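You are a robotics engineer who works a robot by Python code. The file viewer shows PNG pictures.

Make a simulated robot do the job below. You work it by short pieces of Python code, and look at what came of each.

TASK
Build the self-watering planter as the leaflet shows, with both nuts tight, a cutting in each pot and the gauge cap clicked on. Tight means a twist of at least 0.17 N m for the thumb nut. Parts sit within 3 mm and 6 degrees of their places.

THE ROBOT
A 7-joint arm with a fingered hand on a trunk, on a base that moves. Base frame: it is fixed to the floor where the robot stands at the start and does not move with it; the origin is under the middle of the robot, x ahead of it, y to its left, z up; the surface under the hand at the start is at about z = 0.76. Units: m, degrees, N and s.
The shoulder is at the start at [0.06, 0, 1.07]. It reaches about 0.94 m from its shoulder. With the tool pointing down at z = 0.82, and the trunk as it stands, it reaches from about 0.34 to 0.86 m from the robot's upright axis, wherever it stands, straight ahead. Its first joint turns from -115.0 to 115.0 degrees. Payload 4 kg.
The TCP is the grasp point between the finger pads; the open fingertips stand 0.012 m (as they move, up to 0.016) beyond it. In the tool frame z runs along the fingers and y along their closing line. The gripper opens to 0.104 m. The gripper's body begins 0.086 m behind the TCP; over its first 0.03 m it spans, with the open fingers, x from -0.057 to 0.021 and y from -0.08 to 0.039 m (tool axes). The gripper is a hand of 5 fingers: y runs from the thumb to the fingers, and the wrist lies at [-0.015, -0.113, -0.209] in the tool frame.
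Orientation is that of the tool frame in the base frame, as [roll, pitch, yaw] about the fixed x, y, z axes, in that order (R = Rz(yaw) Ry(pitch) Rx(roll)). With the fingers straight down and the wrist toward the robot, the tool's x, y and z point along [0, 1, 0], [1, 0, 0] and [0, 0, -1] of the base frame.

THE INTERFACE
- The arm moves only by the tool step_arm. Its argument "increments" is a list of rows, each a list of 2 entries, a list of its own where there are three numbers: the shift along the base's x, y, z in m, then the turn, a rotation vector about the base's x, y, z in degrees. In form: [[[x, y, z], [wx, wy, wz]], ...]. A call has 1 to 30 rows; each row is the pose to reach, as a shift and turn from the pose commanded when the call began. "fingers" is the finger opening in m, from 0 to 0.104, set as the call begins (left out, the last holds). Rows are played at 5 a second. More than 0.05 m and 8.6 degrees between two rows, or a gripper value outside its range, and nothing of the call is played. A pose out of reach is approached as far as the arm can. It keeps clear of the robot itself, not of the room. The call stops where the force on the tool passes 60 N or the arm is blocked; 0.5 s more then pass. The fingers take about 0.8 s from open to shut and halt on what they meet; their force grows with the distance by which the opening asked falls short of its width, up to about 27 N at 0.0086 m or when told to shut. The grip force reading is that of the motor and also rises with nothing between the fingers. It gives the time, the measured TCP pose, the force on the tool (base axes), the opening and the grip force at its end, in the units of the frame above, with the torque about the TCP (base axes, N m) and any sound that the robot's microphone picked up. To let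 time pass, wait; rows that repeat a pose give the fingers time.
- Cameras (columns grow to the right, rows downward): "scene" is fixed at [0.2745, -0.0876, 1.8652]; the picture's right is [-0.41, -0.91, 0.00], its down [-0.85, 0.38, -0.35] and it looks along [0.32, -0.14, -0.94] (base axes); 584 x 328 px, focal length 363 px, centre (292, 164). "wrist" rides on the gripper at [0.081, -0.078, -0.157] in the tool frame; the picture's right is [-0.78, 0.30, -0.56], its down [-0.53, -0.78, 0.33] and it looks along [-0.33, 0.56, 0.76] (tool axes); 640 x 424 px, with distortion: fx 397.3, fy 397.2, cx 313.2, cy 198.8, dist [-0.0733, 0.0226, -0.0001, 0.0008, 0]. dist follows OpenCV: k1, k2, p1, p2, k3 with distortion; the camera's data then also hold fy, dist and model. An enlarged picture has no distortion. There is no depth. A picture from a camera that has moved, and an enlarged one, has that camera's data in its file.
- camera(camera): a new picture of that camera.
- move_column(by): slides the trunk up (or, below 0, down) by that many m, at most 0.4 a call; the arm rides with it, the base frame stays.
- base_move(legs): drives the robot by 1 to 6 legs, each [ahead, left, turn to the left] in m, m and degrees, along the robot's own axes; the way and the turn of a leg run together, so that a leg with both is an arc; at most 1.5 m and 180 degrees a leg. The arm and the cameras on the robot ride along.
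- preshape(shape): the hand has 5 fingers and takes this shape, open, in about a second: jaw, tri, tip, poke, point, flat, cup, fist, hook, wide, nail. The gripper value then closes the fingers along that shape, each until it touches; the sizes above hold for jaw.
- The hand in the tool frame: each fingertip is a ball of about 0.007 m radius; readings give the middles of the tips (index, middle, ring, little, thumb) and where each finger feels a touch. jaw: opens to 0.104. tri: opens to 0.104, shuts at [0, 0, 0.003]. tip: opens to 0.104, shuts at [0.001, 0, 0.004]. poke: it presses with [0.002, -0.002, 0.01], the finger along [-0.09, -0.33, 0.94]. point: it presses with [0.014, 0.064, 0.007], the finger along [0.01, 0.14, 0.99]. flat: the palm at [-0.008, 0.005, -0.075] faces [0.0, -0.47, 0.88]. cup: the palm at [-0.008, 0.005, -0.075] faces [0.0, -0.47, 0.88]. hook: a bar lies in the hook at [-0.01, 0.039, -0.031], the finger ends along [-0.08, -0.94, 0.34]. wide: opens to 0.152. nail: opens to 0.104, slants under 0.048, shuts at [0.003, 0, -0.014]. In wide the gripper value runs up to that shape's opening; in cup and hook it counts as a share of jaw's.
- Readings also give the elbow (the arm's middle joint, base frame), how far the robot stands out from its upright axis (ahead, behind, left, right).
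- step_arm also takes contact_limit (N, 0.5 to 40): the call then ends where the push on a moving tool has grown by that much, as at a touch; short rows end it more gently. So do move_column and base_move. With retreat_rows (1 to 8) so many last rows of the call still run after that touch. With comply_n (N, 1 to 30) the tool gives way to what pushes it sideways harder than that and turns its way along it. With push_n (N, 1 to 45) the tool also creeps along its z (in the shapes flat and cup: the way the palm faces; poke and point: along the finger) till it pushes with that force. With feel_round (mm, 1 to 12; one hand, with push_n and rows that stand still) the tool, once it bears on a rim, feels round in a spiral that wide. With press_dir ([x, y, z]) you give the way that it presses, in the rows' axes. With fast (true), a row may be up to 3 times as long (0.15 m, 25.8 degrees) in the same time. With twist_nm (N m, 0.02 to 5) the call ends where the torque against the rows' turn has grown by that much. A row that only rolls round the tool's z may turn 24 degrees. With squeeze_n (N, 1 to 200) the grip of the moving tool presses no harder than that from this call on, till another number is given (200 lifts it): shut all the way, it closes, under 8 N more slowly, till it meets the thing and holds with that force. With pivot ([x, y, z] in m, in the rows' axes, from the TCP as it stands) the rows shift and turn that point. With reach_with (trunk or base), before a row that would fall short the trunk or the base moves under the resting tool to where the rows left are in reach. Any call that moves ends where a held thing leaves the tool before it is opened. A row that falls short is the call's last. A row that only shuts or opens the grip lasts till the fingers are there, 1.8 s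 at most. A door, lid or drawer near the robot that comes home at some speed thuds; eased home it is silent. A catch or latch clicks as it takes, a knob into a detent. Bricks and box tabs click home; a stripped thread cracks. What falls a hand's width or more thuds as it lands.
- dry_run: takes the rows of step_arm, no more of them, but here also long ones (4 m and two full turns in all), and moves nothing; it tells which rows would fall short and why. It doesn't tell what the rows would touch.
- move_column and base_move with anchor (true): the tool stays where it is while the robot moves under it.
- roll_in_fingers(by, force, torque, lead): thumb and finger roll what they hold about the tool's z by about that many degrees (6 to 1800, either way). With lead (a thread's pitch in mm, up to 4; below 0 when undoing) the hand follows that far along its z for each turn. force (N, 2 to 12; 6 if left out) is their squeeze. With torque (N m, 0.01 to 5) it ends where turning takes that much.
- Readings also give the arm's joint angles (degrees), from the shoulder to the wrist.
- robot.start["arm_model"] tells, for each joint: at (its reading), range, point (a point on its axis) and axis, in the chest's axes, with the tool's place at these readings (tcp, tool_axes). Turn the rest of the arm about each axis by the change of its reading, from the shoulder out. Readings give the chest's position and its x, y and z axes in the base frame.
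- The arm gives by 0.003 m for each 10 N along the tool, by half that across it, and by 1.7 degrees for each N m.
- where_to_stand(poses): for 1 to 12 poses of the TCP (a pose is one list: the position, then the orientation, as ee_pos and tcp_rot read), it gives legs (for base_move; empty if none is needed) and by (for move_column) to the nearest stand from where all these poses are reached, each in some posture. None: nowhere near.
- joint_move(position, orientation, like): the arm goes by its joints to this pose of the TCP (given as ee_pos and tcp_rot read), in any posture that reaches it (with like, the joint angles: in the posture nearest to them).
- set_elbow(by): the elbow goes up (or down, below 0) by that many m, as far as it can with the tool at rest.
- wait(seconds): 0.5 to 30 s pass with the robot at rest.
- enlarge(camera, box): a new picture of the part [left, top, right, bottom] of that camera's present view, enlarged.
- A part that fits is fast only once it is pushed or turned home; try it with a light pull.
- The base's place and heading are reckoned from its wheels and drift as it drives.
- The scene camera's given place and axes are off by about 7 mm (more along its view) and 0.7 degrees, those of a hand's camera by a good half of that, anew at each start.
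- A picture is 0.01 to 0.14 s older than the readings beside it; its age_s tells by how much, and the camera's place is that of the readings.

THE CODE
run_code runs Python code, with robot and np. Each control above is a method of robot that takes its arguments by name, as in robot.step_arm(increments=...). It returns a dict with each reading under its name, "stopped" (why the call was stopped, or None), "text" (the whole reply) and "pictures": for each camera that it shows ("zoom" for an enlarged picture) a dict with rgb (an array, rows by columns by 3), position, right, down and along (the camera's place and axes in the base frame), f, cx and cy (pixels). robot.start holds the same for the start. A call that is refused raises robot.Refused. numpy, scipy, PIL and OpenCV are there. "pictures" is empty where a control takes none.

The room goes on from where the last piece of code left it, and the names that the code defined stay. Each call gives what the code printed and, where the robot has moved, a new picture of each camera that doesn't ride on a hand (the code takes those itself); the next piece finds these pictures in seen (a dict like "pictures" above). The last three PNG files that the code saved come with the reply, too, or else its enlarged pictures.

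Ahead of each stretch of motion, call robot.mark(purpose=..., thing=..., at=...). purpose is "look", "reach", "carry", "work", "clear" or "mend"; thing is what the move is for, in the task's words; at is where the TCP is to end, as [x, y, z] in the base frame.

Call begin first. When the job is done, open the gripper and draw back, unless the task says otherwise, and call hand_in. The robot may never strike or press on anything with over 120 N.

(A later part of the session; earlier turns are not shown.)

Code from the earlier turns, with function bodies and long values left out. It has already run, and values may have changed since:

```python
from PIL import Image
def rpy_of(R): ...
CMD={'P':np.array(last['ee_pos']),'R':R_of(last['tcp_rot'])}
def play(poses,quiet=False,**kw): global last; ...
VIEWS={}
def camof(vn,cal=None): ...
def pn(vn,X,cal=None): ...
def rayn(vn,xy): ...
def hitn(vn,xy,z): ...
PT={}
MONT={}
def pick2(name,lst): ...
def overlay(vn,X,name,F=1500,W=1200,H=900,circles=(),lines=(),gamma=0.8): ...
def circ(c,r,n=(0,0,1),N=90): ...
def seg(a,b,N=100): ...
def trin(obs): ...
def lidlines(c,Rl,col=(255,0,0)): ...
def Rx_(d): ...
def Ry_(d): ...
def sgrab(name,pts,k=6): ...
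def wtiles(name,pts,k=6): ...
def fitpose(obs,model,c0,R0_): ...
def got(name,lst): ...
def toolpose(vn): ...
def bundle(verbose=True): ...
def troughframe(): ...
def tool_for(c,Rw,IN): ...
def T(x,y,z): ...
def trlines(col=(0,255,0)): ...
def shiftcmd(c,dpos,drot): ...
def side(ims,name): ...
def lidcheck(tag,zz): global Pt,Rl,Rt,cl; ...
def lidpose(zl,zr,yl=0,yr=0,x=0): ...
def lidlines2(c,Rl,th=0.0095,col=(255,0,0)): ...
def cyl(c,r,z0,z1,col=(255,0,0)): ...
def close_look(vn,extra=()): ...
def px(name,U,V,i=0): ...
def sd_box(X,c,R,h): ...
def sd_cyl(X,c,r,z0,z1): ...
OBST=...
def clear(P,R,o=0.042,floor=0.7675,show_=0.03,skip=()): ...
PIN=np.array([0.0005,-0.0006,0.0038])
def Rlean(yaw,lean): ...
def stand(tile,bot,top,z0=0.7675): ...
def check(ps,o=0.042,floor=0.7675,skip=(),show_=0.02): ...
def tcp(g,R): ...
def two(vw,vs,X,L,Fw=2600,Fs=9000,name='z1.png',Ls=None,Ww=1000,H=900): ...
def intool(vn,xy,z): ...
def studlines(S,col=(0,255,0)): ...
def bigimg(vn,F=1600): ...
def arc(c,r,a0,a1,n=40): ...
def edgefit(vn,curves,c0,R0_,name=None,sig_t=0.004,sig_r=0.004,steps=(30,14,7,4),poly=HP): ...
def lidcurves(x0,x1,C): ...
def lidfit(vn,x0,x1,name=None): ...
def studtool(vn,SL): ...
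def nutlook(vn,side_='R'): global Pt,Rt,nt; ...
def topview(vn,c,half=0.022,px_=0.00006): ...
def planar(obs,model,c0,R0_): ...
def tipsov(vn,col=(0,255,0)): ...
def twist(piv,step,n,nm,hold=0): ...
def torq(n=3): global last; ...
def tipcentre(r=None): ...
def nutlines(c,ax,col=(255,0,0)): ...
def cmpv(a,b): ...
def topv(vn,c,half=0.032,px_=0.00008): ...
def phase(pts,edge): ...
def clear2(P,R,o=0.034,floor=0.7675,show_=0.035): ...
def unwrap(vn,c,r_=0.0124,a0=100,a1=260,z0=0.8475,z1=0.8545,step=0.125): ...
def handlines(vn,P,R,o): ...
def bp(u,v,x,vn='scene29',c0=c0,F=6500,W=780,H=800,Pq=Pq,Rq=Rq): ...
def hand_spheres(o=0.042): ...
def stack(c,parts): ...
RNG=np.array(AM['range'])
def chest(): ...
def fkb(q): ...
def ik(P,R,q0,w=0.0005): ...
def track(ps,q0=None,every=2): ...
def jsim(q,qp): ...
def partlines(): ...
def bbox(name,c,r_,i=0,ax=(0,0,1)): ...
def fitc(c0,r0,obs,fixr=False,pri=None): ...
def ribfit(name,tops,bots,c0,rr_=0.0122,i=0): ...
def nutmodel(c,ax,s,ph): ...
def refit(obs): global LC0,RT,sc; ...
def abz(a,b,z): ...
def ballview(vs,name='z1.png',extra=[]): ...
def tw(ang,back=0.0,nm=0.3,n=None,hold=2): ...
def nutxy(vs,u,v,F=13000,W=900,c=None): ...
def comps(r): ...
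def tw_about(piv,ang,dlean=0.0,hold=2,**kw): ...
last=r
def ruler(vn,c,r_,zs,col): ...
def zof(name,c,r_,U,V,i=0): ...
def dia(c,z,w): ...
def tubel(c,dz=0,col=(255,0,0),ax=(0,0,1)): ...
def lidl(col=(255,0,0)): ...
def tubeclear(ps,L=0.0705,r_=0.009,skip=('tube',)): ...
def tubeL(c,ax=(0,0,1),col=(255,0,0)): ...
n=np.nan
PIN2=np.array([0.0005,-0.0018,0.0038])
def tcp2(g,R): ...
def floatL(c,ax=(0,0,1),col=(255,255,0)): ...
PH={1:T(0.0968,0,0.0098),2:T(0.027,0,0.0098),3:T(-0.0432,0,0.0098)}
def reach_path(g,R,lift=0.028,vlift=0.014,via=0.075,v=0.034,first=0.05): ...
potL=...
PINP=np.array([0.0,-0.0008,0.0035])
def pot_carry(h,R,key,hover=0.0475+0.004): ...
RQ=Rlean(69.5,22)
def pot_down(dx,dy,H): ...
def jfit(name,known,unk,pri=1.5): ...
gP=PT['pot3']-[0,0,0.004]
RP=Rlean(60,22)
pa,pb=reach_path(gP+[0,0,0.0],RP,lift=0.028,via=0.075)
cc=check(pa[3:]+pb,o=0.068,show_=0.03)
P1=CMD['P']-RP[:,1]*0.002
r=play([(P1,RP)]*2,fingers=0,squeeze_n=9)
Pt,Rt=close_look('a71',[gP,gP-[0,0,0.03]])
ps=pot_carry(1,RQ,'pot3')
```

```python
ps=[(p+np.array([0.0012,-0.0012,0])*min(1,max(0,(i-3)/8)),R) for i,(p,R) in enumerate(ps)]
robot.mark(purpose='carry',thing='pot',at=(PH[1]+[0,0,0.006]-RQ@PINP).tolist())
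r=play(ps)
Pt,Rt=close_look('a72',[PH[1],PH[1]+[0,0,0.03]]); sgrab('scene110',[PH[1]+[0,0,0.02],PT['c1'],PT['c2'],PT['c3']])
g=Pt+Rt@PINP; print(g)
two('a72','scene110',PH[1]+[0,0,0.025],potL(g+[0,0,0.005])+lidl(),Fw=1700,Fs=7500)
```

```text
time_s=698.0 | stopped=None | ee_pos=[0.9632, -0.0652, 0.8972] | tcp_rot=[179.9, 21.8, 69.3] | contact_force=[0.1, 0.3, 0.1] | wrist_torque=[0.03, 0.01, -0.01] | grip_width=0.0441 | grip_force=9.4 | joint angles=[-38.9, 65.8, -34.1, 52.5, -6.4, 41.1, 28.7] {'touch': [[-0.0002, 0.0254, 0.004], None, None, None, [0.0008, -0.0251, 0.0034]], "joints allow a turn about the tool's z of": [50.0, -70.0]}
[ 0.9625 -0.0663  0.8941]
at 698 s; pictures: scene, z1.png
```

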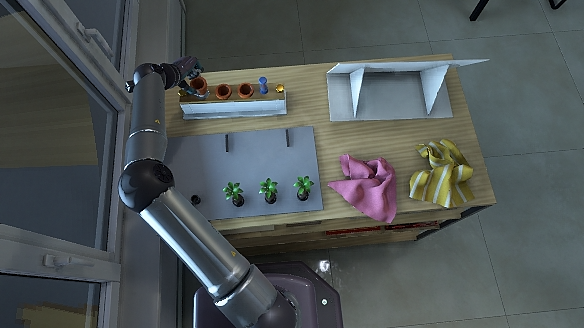

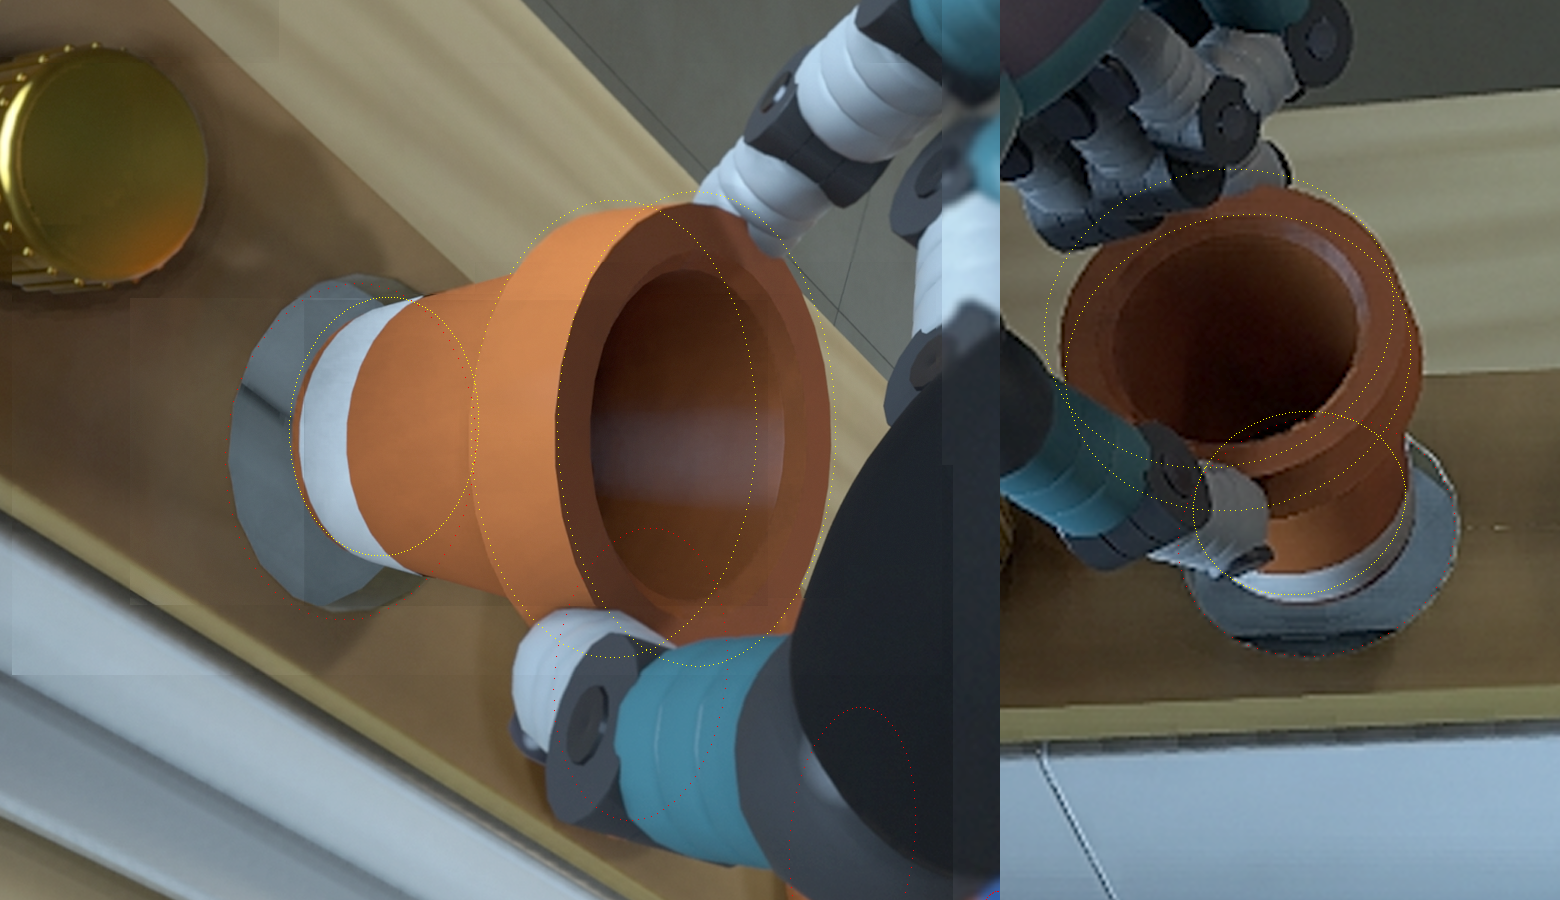

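```python
xt=jfit('z1.png',[(PH[1],0.022,(228,n,273,611))],(g+[0,0,0.005],0.026,(555,831,204,n),(1061,1404,184,n)))
d=xt-PH[1]; print(d*1000)
if np.linalg.norm(d[:2])<0.004 and 0.05<d[2]<0.062:
    r=pot_down(-d[0],-d[1],d[2]-0.012)
    Pt,Rt=close_look('a73',[PH[1]]); sgrab('scene111',[PH[1],PT['c1'],PT['c2'],PT['c3']])
    two('a73','scene111',PH[1]+[0,0,0.005],potL(PH[1]+[0,0,0.0115])[:2],Fw=1700,Fs=7500)
```

```text
[ 0.9603 -0.0673  0.8978] wrist shift [ 1.4 -0.7 -0.4] res [-0.   0.  -0.1  0.2  0.  -0.  -0.   0.  -0.4  0.5  0.   0.   0.3 -0.1 -0.1]
[ 0.8458 -0.474  56.0897]
time_s=701.0 | stopped=stopped in row 13: the force on the tool changed by as much as was asked; the commanded pose now lies on the row's line, as far along as the tool got | ee_pos=[0.9615, -0.0652, 0.8543] | tcp_rot=[179.9, 21.9, 69.4] | contact_force=[-0.3, 0.2, 1.8] | wrist_torque=[0.02, 0.03, -0.03] | grip_width=0.0437 | grip_force=9.0 | joint angles=[-39.2, 69.7, -34.4, 53.0, -6.4, 37.7, 31.4] {'touch': [[0.0003, 0.0244, 0.0039], None, None, None, [0.0, -0.0258, 0.0025]], "joints allow a turn about the tool's z of": [50.0, -80.0], 'stopped in row 13': "the force on the tool changed by as much as was asked; the commanded pose now lies on the row's line, as far along as the tool got"}
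went 0.04290000000000005
at 701 s; pictures: scene, z1.png
```

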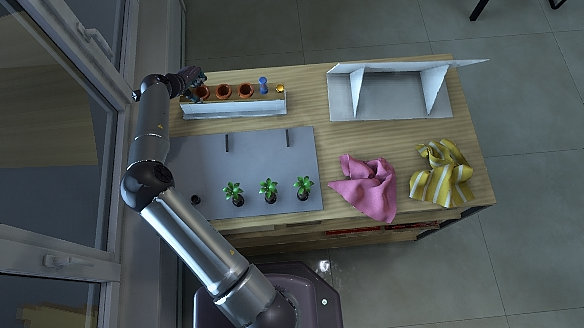

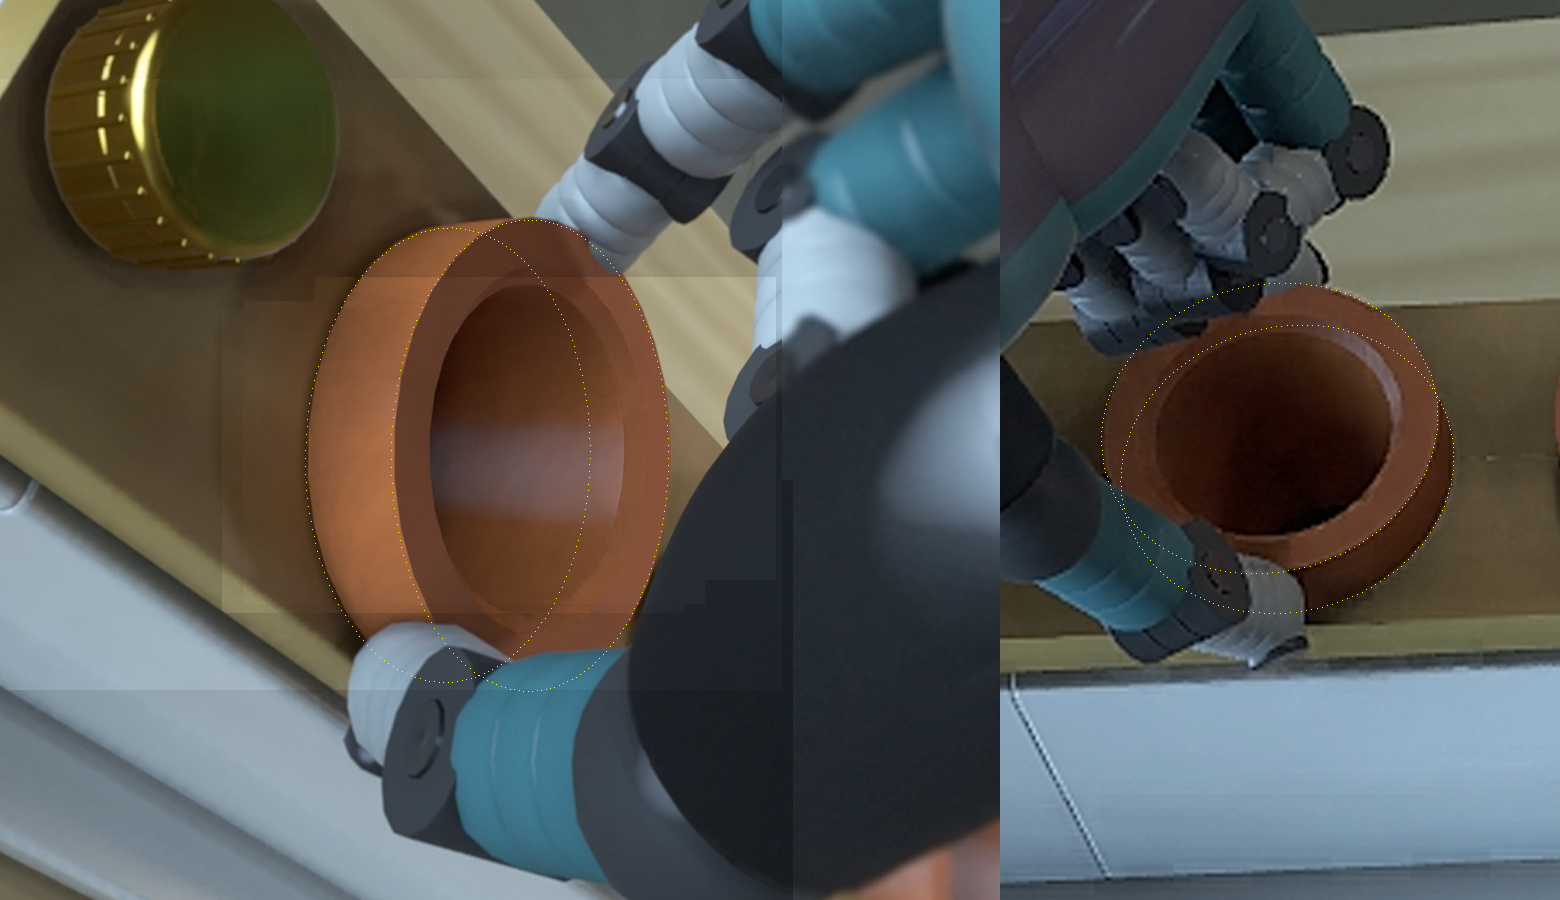

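```python
OBST['pot3']=stack(PH[1],[(0.026,0.8417,0.854)])
for vn in VIEWS:
    if vn.startswith('scene') or vn=='start': continue
    out=[]
    for k in ('c1','c2','c3'):
        X=PT[k]-[0,0,0.05]; C,Rc=camof(vn); kk=(X-C)@Rc
        if kk[2]>0.05:
            u,v=313+397*kk[0]/kk[2],199+397*kk[1]/kk[2]
            if 0<u<400 and 0<v<424: out.append((k,int(u),int(v),round(kk[2],2),round(np.degrees(np.arcsin((C-X)[2]/np.linalg.norm(C-X))))))
    if out: print(vn,out)
overlay('scene111',PT['c2']-[0,0,0.05],'z1.png',F=5200,W=1560,H=600)
```

```text
v1 [('c3', 3, 245, np.float64(0.27), 76)]
a1 [('c1', 309, 127, np.float64(0.39), 31), ('c2', 334, 62, np.float64(0.44), 26), ('c3', 353, 11, np.float64(0.5), 22)]
a42 [('c1', 353, 366, np.float64(0.29), 27)]
a43 [('c1', 381, 371, np.float64(0.28), 23)]
a48 [('c1', 380, 391, np.float64(0.33), 23)]
a49 [('c1', 382, 388, np.float64(0.33), 23)]
a70 [('c1', 387, 350, np.float64(0.23), 26)]
a71 [('c1', 389, 349, np.float64(0.23), 26)]
at 701 s; pictures: z1.png
```

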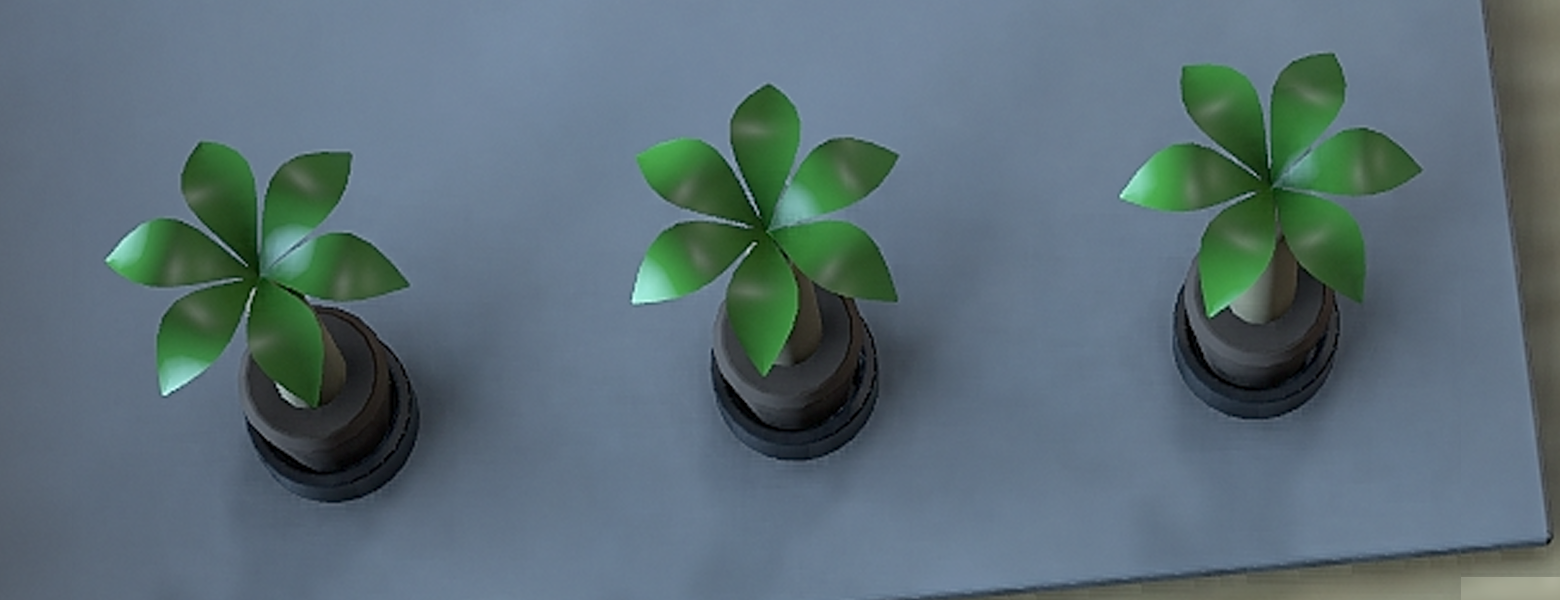

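```python
ims=[overlay('a1',PT['c2']-[0,0,0.05],None,F=1800,W=800,H=800),overlay('a42',PT['c1']-[0,0,0.05],None,F=1500,W=760,H=800)]
side(ims,'z1.png'); MONT['z1.png']=[('a1',None,pn('a1',PT['c2']-[0,0,0.05]),1800,400,400),('a42',None,pn('a42',PT['c1']-[0,0,0.05]),1500,800+380,400)]
im=Image.open('leaf.png'); side([im.crop((1440,460,1570,540)).resize((650,400),Image.LANCZOS),im.crop((1230,530,1510,790)).resize((840,780),Image.LANCZOS)],'z2.png')
overlay('start',PT['c2']-[0,0,0.05],'z3.png',F=5200,W=1560,H=600)
print(list(VIEWS.keys())[:30])
```

```text
['start', 'v1', 'leaf', 'high', 'scene', 'mid', 'lidhover', 'lidtouch', 'lidgrip', 'lidup', 'scene1', 'lidov', 'scene2', 'lidov2', 'scene3', 'lid4', 'scene4', 'lid5', 'scene5', 'lid6', 'scene6', 'nut2a', 'scene7', 'nut2b', 'nut2c', 'nut2d', 'scene8', 'nut2e', 'nut2f', 'scene9']
at 701 s; pictures: z1.png, z2.png, z3.png
```

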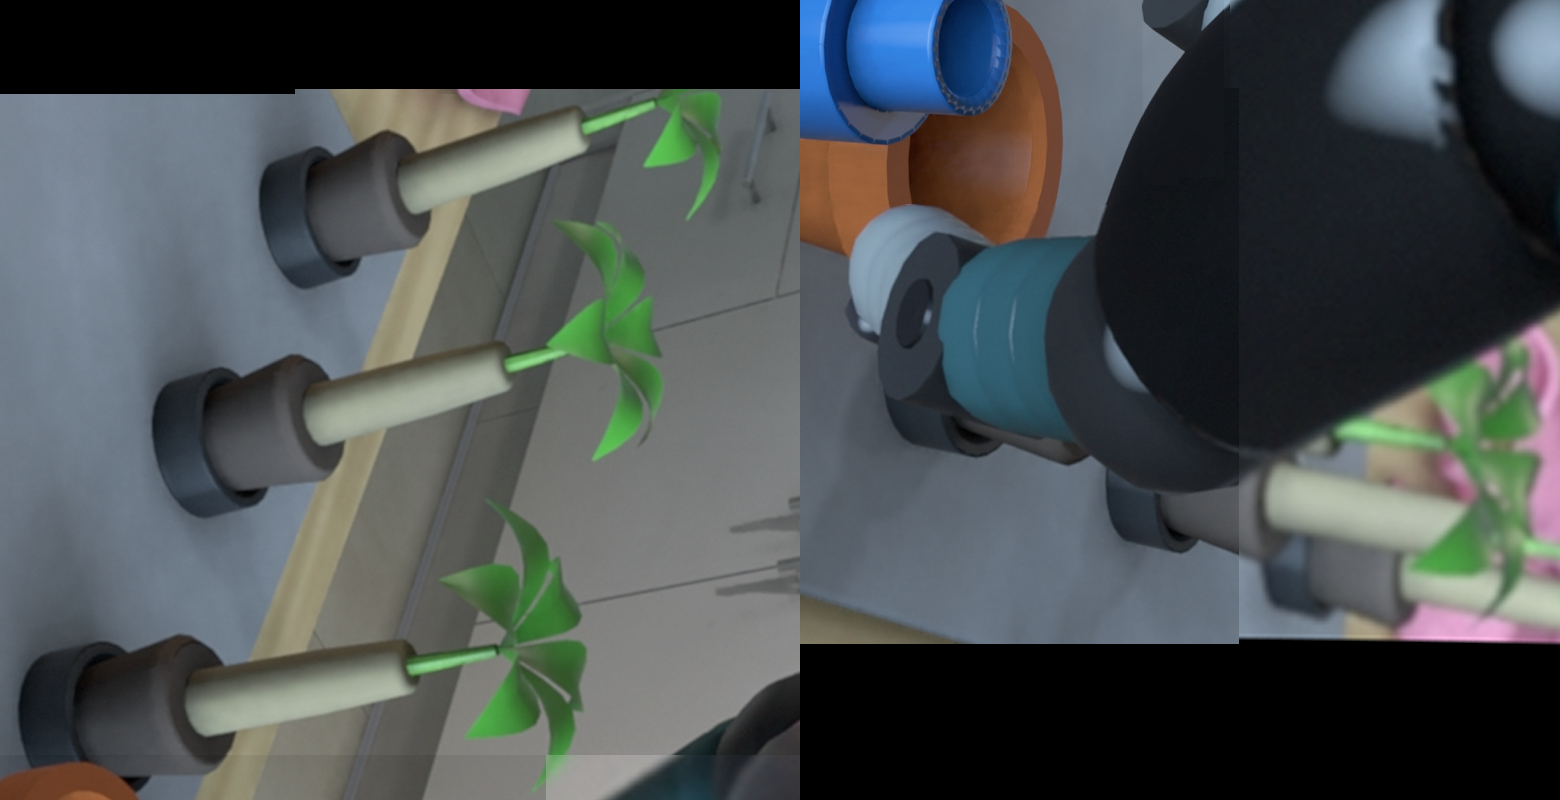

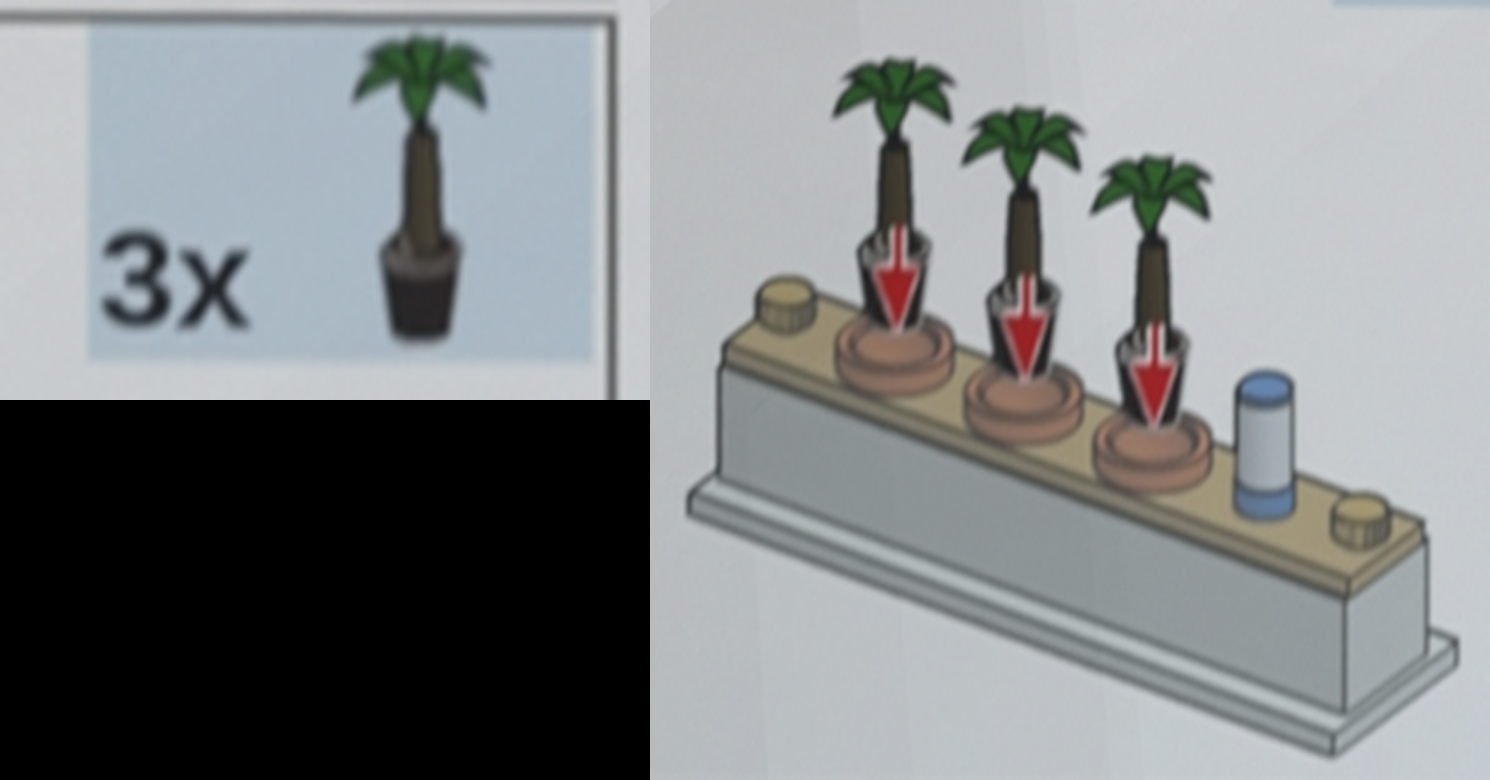

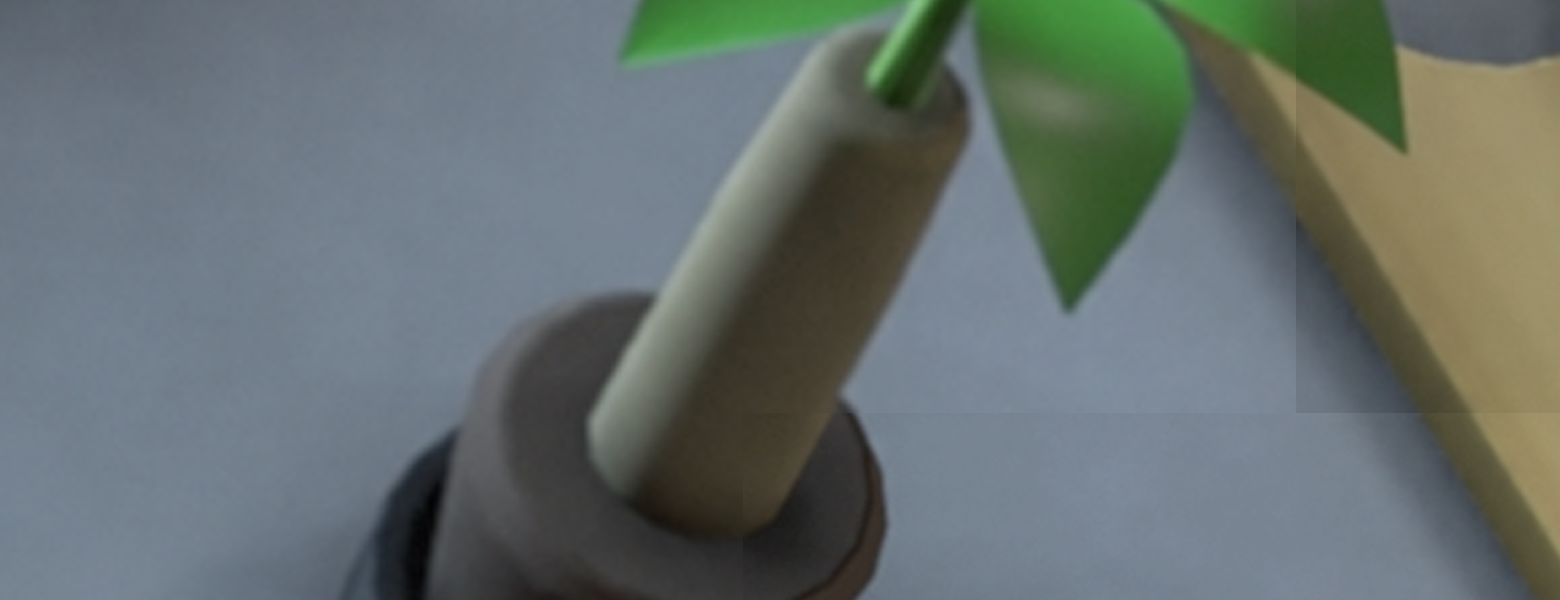

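```python
def onaxis(name,c,U,V,i=0):
    vn,xy=px(name,U,V,i); o,d=rayn(vn,xy); t=((c[:2]-o[:2])@d[:2])/(d[:2]@d[:2]); X=o+t*d; return X[2],np.linalg.norm(X[:2]-c[:2])
for k,pts in (('c2',((320,416),(503,366),(607,345))),('c1',((205,700),(408,666),(507,651))),('c3',((413,186),(578,130),(668,100)))):
    print(k,[np.round(onaxis('z1.png',PT[k],*p),4) for p in pts])
overlay('scene111',PT['c2']-[0,0,0.05],'z4.png',F=5200,W=1560,H=600)
tips={'c1':[(107,261),(201,141),(351,153),(409,286),(316,407),(164,396)],'c2':[(768,84),(899,155),(897,301),(765,376),(633,303),(636,156)],'c3':[(1183,66),(1334,53),(1421,170),(1363,302),(1210,316),(1119,196)]}
cen={'c1':(259,277),'c2':(766,231),'c3':(1272,189)}
# leaf tip height from the side view of c2
for (U,V),j in (((556,221),0),((594,461),3),((548,347),5)):
    for jj in range(6):
        X,res=trin([px('z1.png',U,V,0),px('z4.png',*tips['c2'][jj])])
        if res[0]<2: print((U,V),jj,X.round(4),res)
for k in tips:
    X=np.array([hitn(*px('z4.png',*t),0.876) for t in tips[k]]); c=X.mean(0); d=X-c; a=np.degrees(np.arctan2(d[:,1],d[:,0]))
    am=np.degrees(np.angle(np.exp(6j*np.radians(a)).mean()))/6
    print(k,c.round(4),np.linalg.norm(d,axis=1).round(4),a.round(1),'mod60',round(am%60,1),'needs',round((69.55-am+30)%60-30,1), hitn(*px('z4.png',*cen[k]),0.879).round(4))
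```

```text
c2 [array([0.8072, 0.0013]), array([0.8582, 0.0013]), array([0.8843, 0.0002])]
c1 [array([0.807 , 0.0022]), array([0.8586, 0.0016]), array([0.8814, 0.001 ])]
c3 [array([0.8078, 0.0015]), array([0.8578, 0.0014]), array([0.8829, 0.0013])]
(556, 221) 0 [ 0.595  -0.1543  0.8827] [0.76, 0.76]
(556, 221) 1 [ 0.5743 -0.1737  0.8723] [0.98, 0.98]
(594, 461) 3 [ 0.5419 -0.1308  0.8714] [0.6, 0.6]
(594, 461) 4 [ 0.5638 -0.1131  0.8815] [0.66, 0.66]
(548, 347) 2 [ 0.549  -0.1616  0.8601] [0.35, 0.35]
(548, 347) 5 [ 0.5916 -0.1246  0.8815] [0.54, 0.54]
c1 [ 0.6   -0.047  0.876] [0.0301 0.0302 0.0302 0.03   0.03   0.0302] [  61.9    1.9  -57.9 -118.3 -178.   122.4] mod60 2.0 needs 7.6 [ 0.5983 -0.047   0.879 ]
c2 [ 0.5689 -0.1426  0.876 ] [0.0301 0.0302 0.03   0.0301 0.0301 0.0303] [ -22.7  -83.  -143.1  157.4   97.2   36.9] mod60 37.1 needs -27.6 [ 0.5675 -0.1422  0.879 ]
c3 [ 0.5378 -0.2384  0.876 ] [0.0301 0.0301 0.0299 0.0302 0.0301 0.0305] [  12.2  -48.5 -108.1 -167.4  132.1   71.7] mod60 12.0 needs -2.4 [ 0.5359 -0.2375  0.879 ]
at 701 s; pictures: z4.png
```

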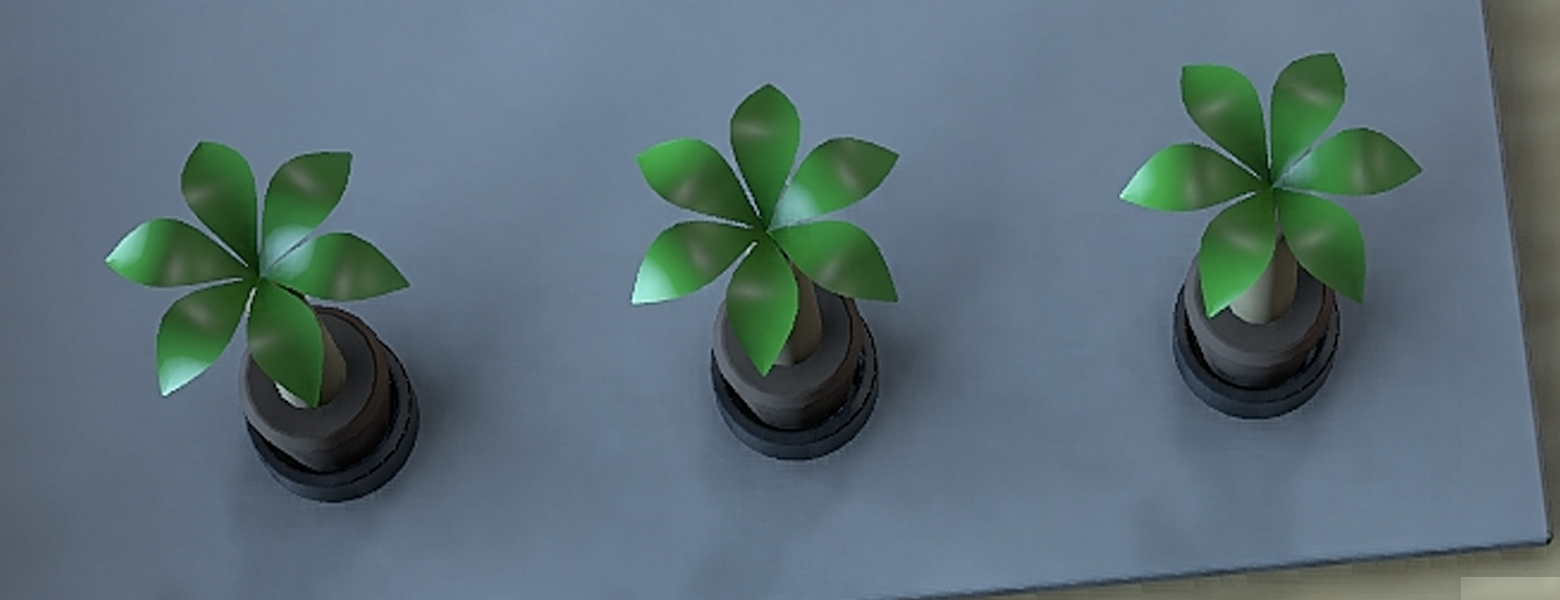

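```python
print(RNG.T)
CUT={'c1':np.array([0.5975,-0.047]),'c2':np.array([0.5668,-0.142]),'c3':np.array([0.5353,-0.2372])}
def cutobst(c,z0=0.768):
    return stack(np.r_[c[:2],0],[(0.016,z0,z0+0.039),(0.0075,z0+0.039,z0+0.09),(0.002,z0+0.09,z0+0.114),(0.0305,z0+0.111,z0+0.122)])
def crown(c,z0=0.768): return stack(np.r_[c[:2],0],[(0.0305,z0+0.111,z0+0.122)])
for k in CUT: OBST[k]=cutobst(CUT[k])
q0=np.array(last['joint angles'])
for lean in (-40,-50,-60):
  for k in ('c1','c3'):
    for yaw in (-50,-35,-20,0,20):
        R=Rlean(yaw,lean); g=np.r_[CUT[k],0.836]
        S,r_=hand_spheres(0.036); X=tcp2(g,R)+S@R.T
        S2,r2=hand_spheres(0.012); X2=tcp2(g,R)+S2@R.T
        q,e,a,el=ik(tcp2(g,R),R,np.array([-70,40,-45,125,-20,25,120.]))
        print(lean,k,yaw,q.round(0),round(e*1000),el.round(2),'crown',round((crown(g)(X)-r_).min()*1000),round((crown(g)(X2)-r2).min()*1000),clear(tcp2(g,R),R,0.036,show_=0.03))
```

```text
[[-112.  -18. -147.    2. -164. -115. -172.]
 [ 112.  155.  147.  152.  164.  115.  172.]]
-40 c1 -50 [-89.  65. -53. 114.   7.  51. 172.] 0 [0.36 0.27 1.22] crown 7 3 {'c1': 7}
-40 c1 -35 [-93.  63. -52. 123.  -1.  37. 172.] 0 [0.34 0.27 1.24] crown 7 3 {'c1': 7}
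-40 c1 -20 [-98.  63. -53. 131.  -9.  21. 172.] 0 [0.31 0.28 1.23] crown 7 3 {'c1': 7, 'c2': 25}
-40 c1 0 [-101.   68.  -55.  141.   18.   -6.  135.] 0 [0.3  0.3  1.21] crown 7 3 {'c1': 7, 'c2': 14}
-40 c1 20 [-78.  58. -43. 149.  19. -42. 107.] 0 [0.41 0.23 1.26] crown 7 3 {'c1': 7, 'c2': 1}
-40 c3 -50 [-65.  65. -55. 132.  -5.  16. 165.] 0 [0.47 0.2  1.22] crown 7 3 {'c2': 6, 'c3': 7}
-40 c3 -35 [-67.  69. -56. 140.  11.  -4. 143.] 0 [0.47 0.22 1.2 ] crown 7 3 {'c2': 15, 'c3': 7}
-40 c3 -20 [-57.  65. -51. 146.  15. -28. 124.] 0 [0.51 0.17 1.22] crown 7 3 {'c2': 27, 'c3': 7}
-40 c3 0 [-39.  67. -50. 149.  -3. -60. 115.] 0 [0.56 0.08 1.21] crown 7 3 {'c3': 7}
-40 c3 20 [-19.  68. -53. 146. -25. -83. 100.] 0 [ 0.58 -0.02  1.21] crown 7 3 {'c3': 7}
-50 c1 -50 [-98.  79. -60. 113.  18.  53. 172.] 0 [0.32 0.31 1.15] crown 14 10 {'c1': 9}
-50 c1 -35 [-103.   76.  -57.  123.   11.   37.  172.] 0 [0.29 0.31 1.16] crown 14 10 {'c1': 9}
-50 c1 -20 [-107.   76.  -55.  132.    6.   18.  172.] 0 [0.26 0.31 1.16] crown 14 10 {'c1': 9, 'c2': 28}
-50 c1 0 [-90.  63. -38. 143.  64. -29.  98.] 0 [0.36 0.27 1.24] crown 14 10 {'c1': 9, 'c2': 15}
-50 c1 20 [-74.  67. -35. 149.  27. -59. 116.] 0 [0.44 0.24 1.21] crown 14 10 {'c1': 9, 'c2': 0}
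-50 c3 -50 [-73.  76. -55. 133.   4.  14. 172.] 0 [0.45 0.25 1.16] crown 14 10 {'c2': 5, 'c3': 9}
-50 c3 -35 [-73.  78. -53. 141.  29.  -9. 142.] 0 [0.46 0.25 1.15] crown 14 10 {'c2': 18, 'c3': 9}
-50 c3 -20 [-57.  73. -44. 147.  27. -40. 130.] 0 [0.52 0.18 1.18] crown 14 10 {'c3': 9}
-50 c3 0 [-36.  79. -45. 149.   7. -77. 124.] 0 [0.58 0.07 1.15] crown 14 10 {'c3': 9}
-50 c3 20 [ -14.   77.  -50.  144.  -20. -100.  105.] 0 [ 0.6  -0.06  1.15] crown 14 10 {'c3': 9}
-60 c1 -50 [-107.   93.  -66.  112.   28.   58.  172.] 0 [0.27 0.32 1.06] crown 20 17 {'c1': 9}
-60 c1 -35 [-112.   90.  -60.  122.   24.   40.  172.] 1 [0.24 0.32 1.08] crown 20 17 {'c1': 9}
-60 c1 -20 [-112.   85.  -56.  131.   18.   18.  172.] 8 [0.24 0.32 1.11] crown 20 17 {'c1': 9}
-60 c1 0 [-87.  68. -29. 142.  69. -43. 107.] 0 [0.38 0.27 1.21] crown 20 17 {'c1': 9, 'c2': 18}
-60 c1 20 [-73.  77. -29. 148.  36. -72. 125.] 0 [0.46 0.25 1.15] crown 20 17 {'c1': 9, 'c2': -1}
-60 c3 -50 [-82.  89. -55. 132.  21.  15. 172.] 0 [0.41 0.29 1.08] crown 20 17 {'c1': 28, 'c2': 7, 'c3': 9}
-60 c3 -35 [-70.  79. -42. 140.  67. -23. 117.] 0 [0.47 0.24 1.14] crown 20 17 {'c2': 22, 'c3': 9}
-60 c3 -20 [-59.  82. -37. 146.  41. -49. 136.] 0 [0.52 0.2  1.12] crown 20 17 {'c3': 9}
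-60 c3 0 [-36.  90. -39. 147.  21. -89. 135.] 0 [0.59 0.08 1.07] crown 20 17 {'c3': 9}
-60 c3 20 [ -10.   87.  -46.  141.  -12. -113.  112.] 0 [ 0.6  -0.08  1.1 ] crown 20 17 {'c3': 9}
at 701 s; pictures: none, as the robot has not moved
```

```python
def ikz(P,R,q0,dz): 
    q,e,a,el=ik(P-[0,0,dz],R,np.array(q0,float)); return q,e,a,el+[0,0,dz]
for dz in (0,0.1,0.18):
  print('dz',dz)
  for k,yaw in (('c3',-20),('c3',0),('c2',5),('c1',-20),('c1',-10)):
    R=Rlean(yaw,-45); g=np.r_[CUT[k],0.836]
    q,e,a,el=ikz(tcp2(g,R),R,[-50,50,-35,135,30,-45,110],dz)
    print('  ',k,yaw,q.round(0),round(e*1000),el.round(2))
  for h,yaw in ((3,-25),(2,-20),(1,-10)):
    R=Rlean(yaw,-45); g=PH[h]+[0,0,0.032]
    q,e,a,el=ikz(tcp2(g,R),R,[-25,50,-25,85,110,-35,10],dz)
    print('  p',h,yaw,q.round(0),round(e*1000),el.round(2))
Z0=0.806
save=dict(OBST)
for h in (1,2,3): OBST['k%d'%h]=cutobst(PH[h],Z0)
for lean in (-40,-45,-50):
  for h in (3,2,1):
    for yaw in (-35,-25,-15,-5):
        R=Rlean(yaw,lean); g=np.r_[PH[h][:2],Z0+0.068]
        print(lean,h,yaw,clear(tcp2(g,R),R,0.03,show_=0.025))
OBST.clear(); OBST.update(save)
```

```text
dz 0
   c3 -20 [-44.  59. -37. 147.  34. -42. 105.] 0 [0.53 0.1  1.26]
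   c3 0 [-30.  67. -42. 149.   3. -70. 110.] 0 [0.57 0.04 1.22]
   c2 5 [-50.  59. -32. 151.  24. -58. 103.] 0 [0.51 0.13 1.26]
   c1 -20 [-62.  46. -12. 132. 106. -48.  53.] 0 [0.44 0.14 1.32]
   c1 -10 [-65.  46. -16. 137.  90. -44.  62.] 0 [0.43 0.16 1.32]
  p 3 -25 [-29.  61. -18.  74. 122. -46.  -4.] 0 [0.56 0.03 1.25]
  p 2 -20 [-33.  62. -16.  70. 122. -49.  -5.] 0 [0.56 0.05 1.24]
  p 1 -10 [-37.  63. -14.  69. 119. -45.  -7.] 0 [0.55 0.07 1.24]
dz 0.1
   c3 -20 [-41.  81. -26. 135.  41. -48. 113.] 0 [0.58 0.1  1.23]
   c3 0 [-31.  89. -31. 137.  19. -74. 115.] 0 [0.6  0.04 1.18]
   c2 5 [-48.  82. -21. 139.  34. -66. 110.] 0 [0.56 0.14 1.22]
   c1 -20 [-60.  66.  -9. 123.  98. -46.  68.] 0 [0.5  0.18 1.32]
   c1 -10 [-63.  68. -12. 128.  82. -45.  79.] 0 [0.49 0.2  1.31]
  p 3 -25 [-29.  74. -17.  68. 119. -44.   5.] 0 [0.59 0.03 1.27]
  p 2 -20 [-33.  75. -15.  65. 119. -46.   3.] 0 [0.58 0.06 1.27]
  p 1 -10 [-37.  75. -14.  63. 115. -43.   2.] 0 [0.58 0.08 1.27]
dz 0.18
   c3 -20 [-40.  94. -22. 124.  47. -50. 113.] 0 [0.58 0.1  1.23]
   c3 0 [-32. 101. -26. 125.  27. -73. 115.] 0 [0.59 0.05 1.19]
   c2 5 [-47.  95. -17. 126.  39. -67. 109.] 0 [0.56 0.14 1.22]
   c1 -20 [-58.  80.  -6. 113.  95. -47.  74.] 0 [0.52 0.19 1.31]
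   c1 -10 [-61.  82.  -9. 117.  80. -47.  84.] 0 [0.51 0.21 1.3 ]
  p 3 -25 [-28.  85. -17.  60. 118. -44.  10.] 0 [0.6  0.03 1.29]
  p 2 -20 [-32.  86. -15.  56. 118. -46.   7.] 0 [0.6  0.05 1.28]
  p 1 -10 [-36.  87. -14.  54. 114. -43.   6.] 0 [0.59 0.08 1.28]
-40 3 -35 {'pot1': 12, 'pot2': 23, 'float': 23, 'tube': 21, 'cap': 16, 'k2': -7, 'k3': 6}
-40 3 -25 {'pot1': 12, 'pot2': 23, 'float': 18, 'tube': 18, 'cap': 11, 'k2': 2, 'k3': 6}
-40 3 -15 {'pot1': 12, 'pot2': 23, 'float': 14, 'tube': 17, 'cap': 4, 'k2': 10, 'k3': 6}
-40 3 -5 {'pot1': 12, 'pot2': 24, 'float': 10, 'tube': 16, 'cap': -2, 'k2': 17, 'k3': 6}
-40 2 -35 {'pot1': 22, 'pot2': 12, 'pot3': 23, 'k1': -7, 'k2': 6, 'k3': 11}
-40 2 -25 {'pot1': 21, 'pot2': 12, 'pot3': 22, 'k1': 1, 'k2': 6, 'k3': 4}
-40 2 -15 {'pot1': 21, 'pot2': 12, 'pot3': 23, 'k1': 10, 'k2': 6, 'k3': -3}
-40 2 -5 {'pot1': 22, 'pot2': 12, 'pot3': 23, 'k1': 17, 'k2': 6, 'k3': -9}
-40 1 -35 {'pot2': 21, 'pot3': 12, 'nutL': 22, 'k1': 6, 'k2': 11}
-40 1 -25 {'pot2': 21, 'pot3': 12, 'nutL': 22, 'k1': 6, 'k2': 4}
-40 1 -15 {'pot2': 21, 'pot3': 12, 'nutL': 22, 'k1': 6, 'k2': -4}
-40 1 -5 {'pot2': 22, 'pot3': 12, 'nutL': 23, 'k1': 6, 'k2': -9}
-45 3 -35 {'pot1': 12, 'pot2': 23, 'float': 23, 'tube': 21, 'cap': 17, 'k2': -4, 'k3': 6}
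-45 3 -25 {'pot1': 12, 'pot2': 23, 'float': 19, 'tube': 18, 'cap': 12, 'k2': 5, 'k3': 6}
-45 3 -15 {'pot1': 12, 'pot2': 23, 'float': 14, 'tube': 16, 'cap': 5, 'k2': 13, 'k3': 6}
-45 3 -5 {'pot1': 12, 'pot2': 24, 'float': 10, 'tube': 15, 'cap': -2, 'k2': 20, 'k3': 6}
-45 2 -35 {'pot1': 22, 'pot2': 12, 'pot3': 23, 'k1': -4, 'k2': 6, 'k3': 14}
-45 2 -25 {'pot1': 21, 'pot2': 12, 'pot3': 22, 'k1': 5, 'k2': 6, 'k3': 7}
-45 2 -15 {'pot1': 21, 'pot2': 12, 'pot3': 23, 'k1': 13, 'k2': 6, 'k3': 0}
-45 2 -5 {'pot1': 22, 'pot2': 12, 'pot3': 23, 'k1': 20, 'k2': 6, 'k3': -7}
-45 1 -35 {'pot2': 21, 'pot3': 12, 'nutL': 21, 'k1': 6, 'k2': 14}
-45 1 -25 {'pot2': 21, 'pot3': 12, 'nutL': 21, 'k1': 6, 'k2': 7}
-45 1 -15 {'pot2': 21, 'pot3': 12, 'nutL': 22, 'k1': 6, 'k2': 0}
-45 1 -5 {'pot2': 21, 'pot3': 12, 'nutL': 23, 'k1': 6, 'k2': -7}
-50 3 -35 {'pot1': 12, 'pot2': 23, 'float': 24, 'tube': 21, 'cap': 17, 'k2': 0, 'k3': 6}
-50 3 -25 {'pot1': 12, 'pot2': 23, 'float': 19, 'tube': 18, 'cap': 13, 'k2': 8, 'k3': 6}
-50 3 -15 {'pot1': 12, 'pot2': 23, 'float': 14, 'tube': 16, 'cap': 7, 'k2': 16, 'k3': 6}
-50 3 -5 {'pot1': 12, 'pot2': 24, 'float': 9, 'tube': 14, 'cap': -1, 'k2': 23, 'k3': 6}
-50 2 -35 {'pot1': 22, 'pot2': 12, 'pot3': 22, 'k1': 0, 'k2': 6, 'k3': 17}
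-50 2 -25 {'pot1': 21, 'pot2': 12, 'pot3': 22, 'k1': 8, 'k2': 6, 'k3': 11}
-50 2 -15 {'pot1': 21, 'pot2': 12, 'pot3': 22, 'k1': 16, 'k2': 6, 'k3': 3}
-50 2 -5 {'pot1': 22, 'pot2': 12, 'pot3': 23, 'k1': 23, 'k2': 6, 'k3': -5}
-50 1 -35 {'pot2': 21, 'pot3': 12, 'nutL': 21, 'k1': 6, 'k2': 17}
-50 1 -25 {'pot2': 21, 'pot3': 12, 'nutL': 21, 'k1': 6, 'k2': 10}
-50 1 -15 {'pot2': 21, 'pot3': 12, 'nutL': 22, 'k1': 6, 'k2': 3}
-50 1 -5 {'pot2': 21, 'pot3': 12, 'nutL': 23, 'k1': 6, 'k2': -5}
at 701 s; pictures: none, as the robot has not moved
```

```python
LEAN=-48
YP={'c3':-30.0,'c2':-4.8,'c1':-40.0}; YQ=-32.4
poses=[]
for k in ('c3','c2','c1'):
    R=Rlean(YP[k],LEAN); poses.append(tcp2(np.r_[CUT[k],0.836],R).tolist()+list(map(float,rpy_of(R))))
for h in (3,2,1):
    R=Rlean(YQ,LEAN); poses.append(tcp2(PH[h]+[0,0,0.032],R).tolist()+list(map(float,rpy_of(R))))
print(robot.where_to_stand(poses=poses)['text'])
for dz in (0.0,0.1):
  for k in ('c3','c2','c1'):
    R=Rlean(YP[k],LEAN); g=np.r_[CUT[k],0.836]
    q,e,a,el=ikz(tcp2(g,R),R,[-45,75,-20,135,70,-45,90],dz); print(dz,k,q.round(0),round(e*1000),el.round(2),clear(tcp2(g,R),R,0.036,show_=0.03))
    q,e,a,el=ikz(tcp2(g-R[:,2]*0.07+[0,0,0.05],R),R,q,dz); print('     pre',q.round(0),round(e*1000),el.round(2))
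  for h in (3,2,1):
    R=Rlean(YQ,LEAN); q,e,a,el=ikz(tcp2(PH[h]+[0,0,0.032],R),R,[-30,70,-17,70,120,-45,0],dz); print(dz,h,q.round(0),round(e*1000),el.round(2))
```

```text
legs: [[0.0, 0.15, 0.0], [0.0, 0.0, 30.0]]
by: 0.0
0.0 c3 [-43.  55. -30. 143.  59. -39.  91.] 0 [0.52 0.09 1.28] {'c2': 21, 'c3': 9}
     pre [-66.  26. -49. 152.  90. -37.  48.] 11 [0.36 0.09 1.39]
0.0 c2 [-49.  55. -22. 149.  45. -55.  96.] 0 [0.5  0.12 1.28] {'c2': 9, 'c3': 18}
     pre [-86.  25. -53. 152.  90. -35.  40.] 31 [0.31 0.11 1.39]
0.0 c1 [-53.  48.  -3. 120. 124. -62.  48.] 0 [0.47 0.12 1.31] {'c1': 9}
     pre [-58.  29.   1. 125. 134. -74.  41.] 0 [0.39 0.08 1.38]
0.0 3 [-30.  64. -18.  69. 125. -54.   0.] 0 [0.56 0.03 1.23]
0.0 2 [-34.  68. -15.  60. 128. -62.  -2.] 0 [0.57 0.06 1.21]
0.0 1 [-37.  73. -13.  47. 131. -71.  -5.] 0 [0.57 0.08 1.18]
0.1 c3 [-40.  77. -22. 132.  59. -44. 103.] 0 [0.57 0.1  1.25] {'c2': 21, 'c3': 9}
     pre [-46.  58. -23. 150.  61. -45.  99.] 0 [0.52 0.11 1.36]
0.1 c2 [-47.  79. -15. 136.  48. -62. 105.] 0 [0.56 0.14 1.24] {'c2': 9, 'c3': 18}
     pre [-77.  74. -30. 152.  47. -43. 124.] 10 [0.43 0.26 1.27]
0.1 c1 [-52.  66.  -1. 111. 119. -58.  59.] 0 [0.53 0.15 1.32] {'c1': 9}
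     pre [-56.  48.   4. 122. 128. -66.  55.] 0 [0.47 0.13 1.41]
0.1 3 [-29.  77. -17.  63. 123. -52.   7.] 0 [0.59 0.04 1.26]
0.1 2 [-33.  80. -14.  53. 127. -60.   4.] 0 [0.59 0.06 1.24]
0.1 1 [-36.  86. -12.  38. 131. -70.  -1.] 0 [0.59 0.08 1.2 ]
at 701 s; pictures: scene
```

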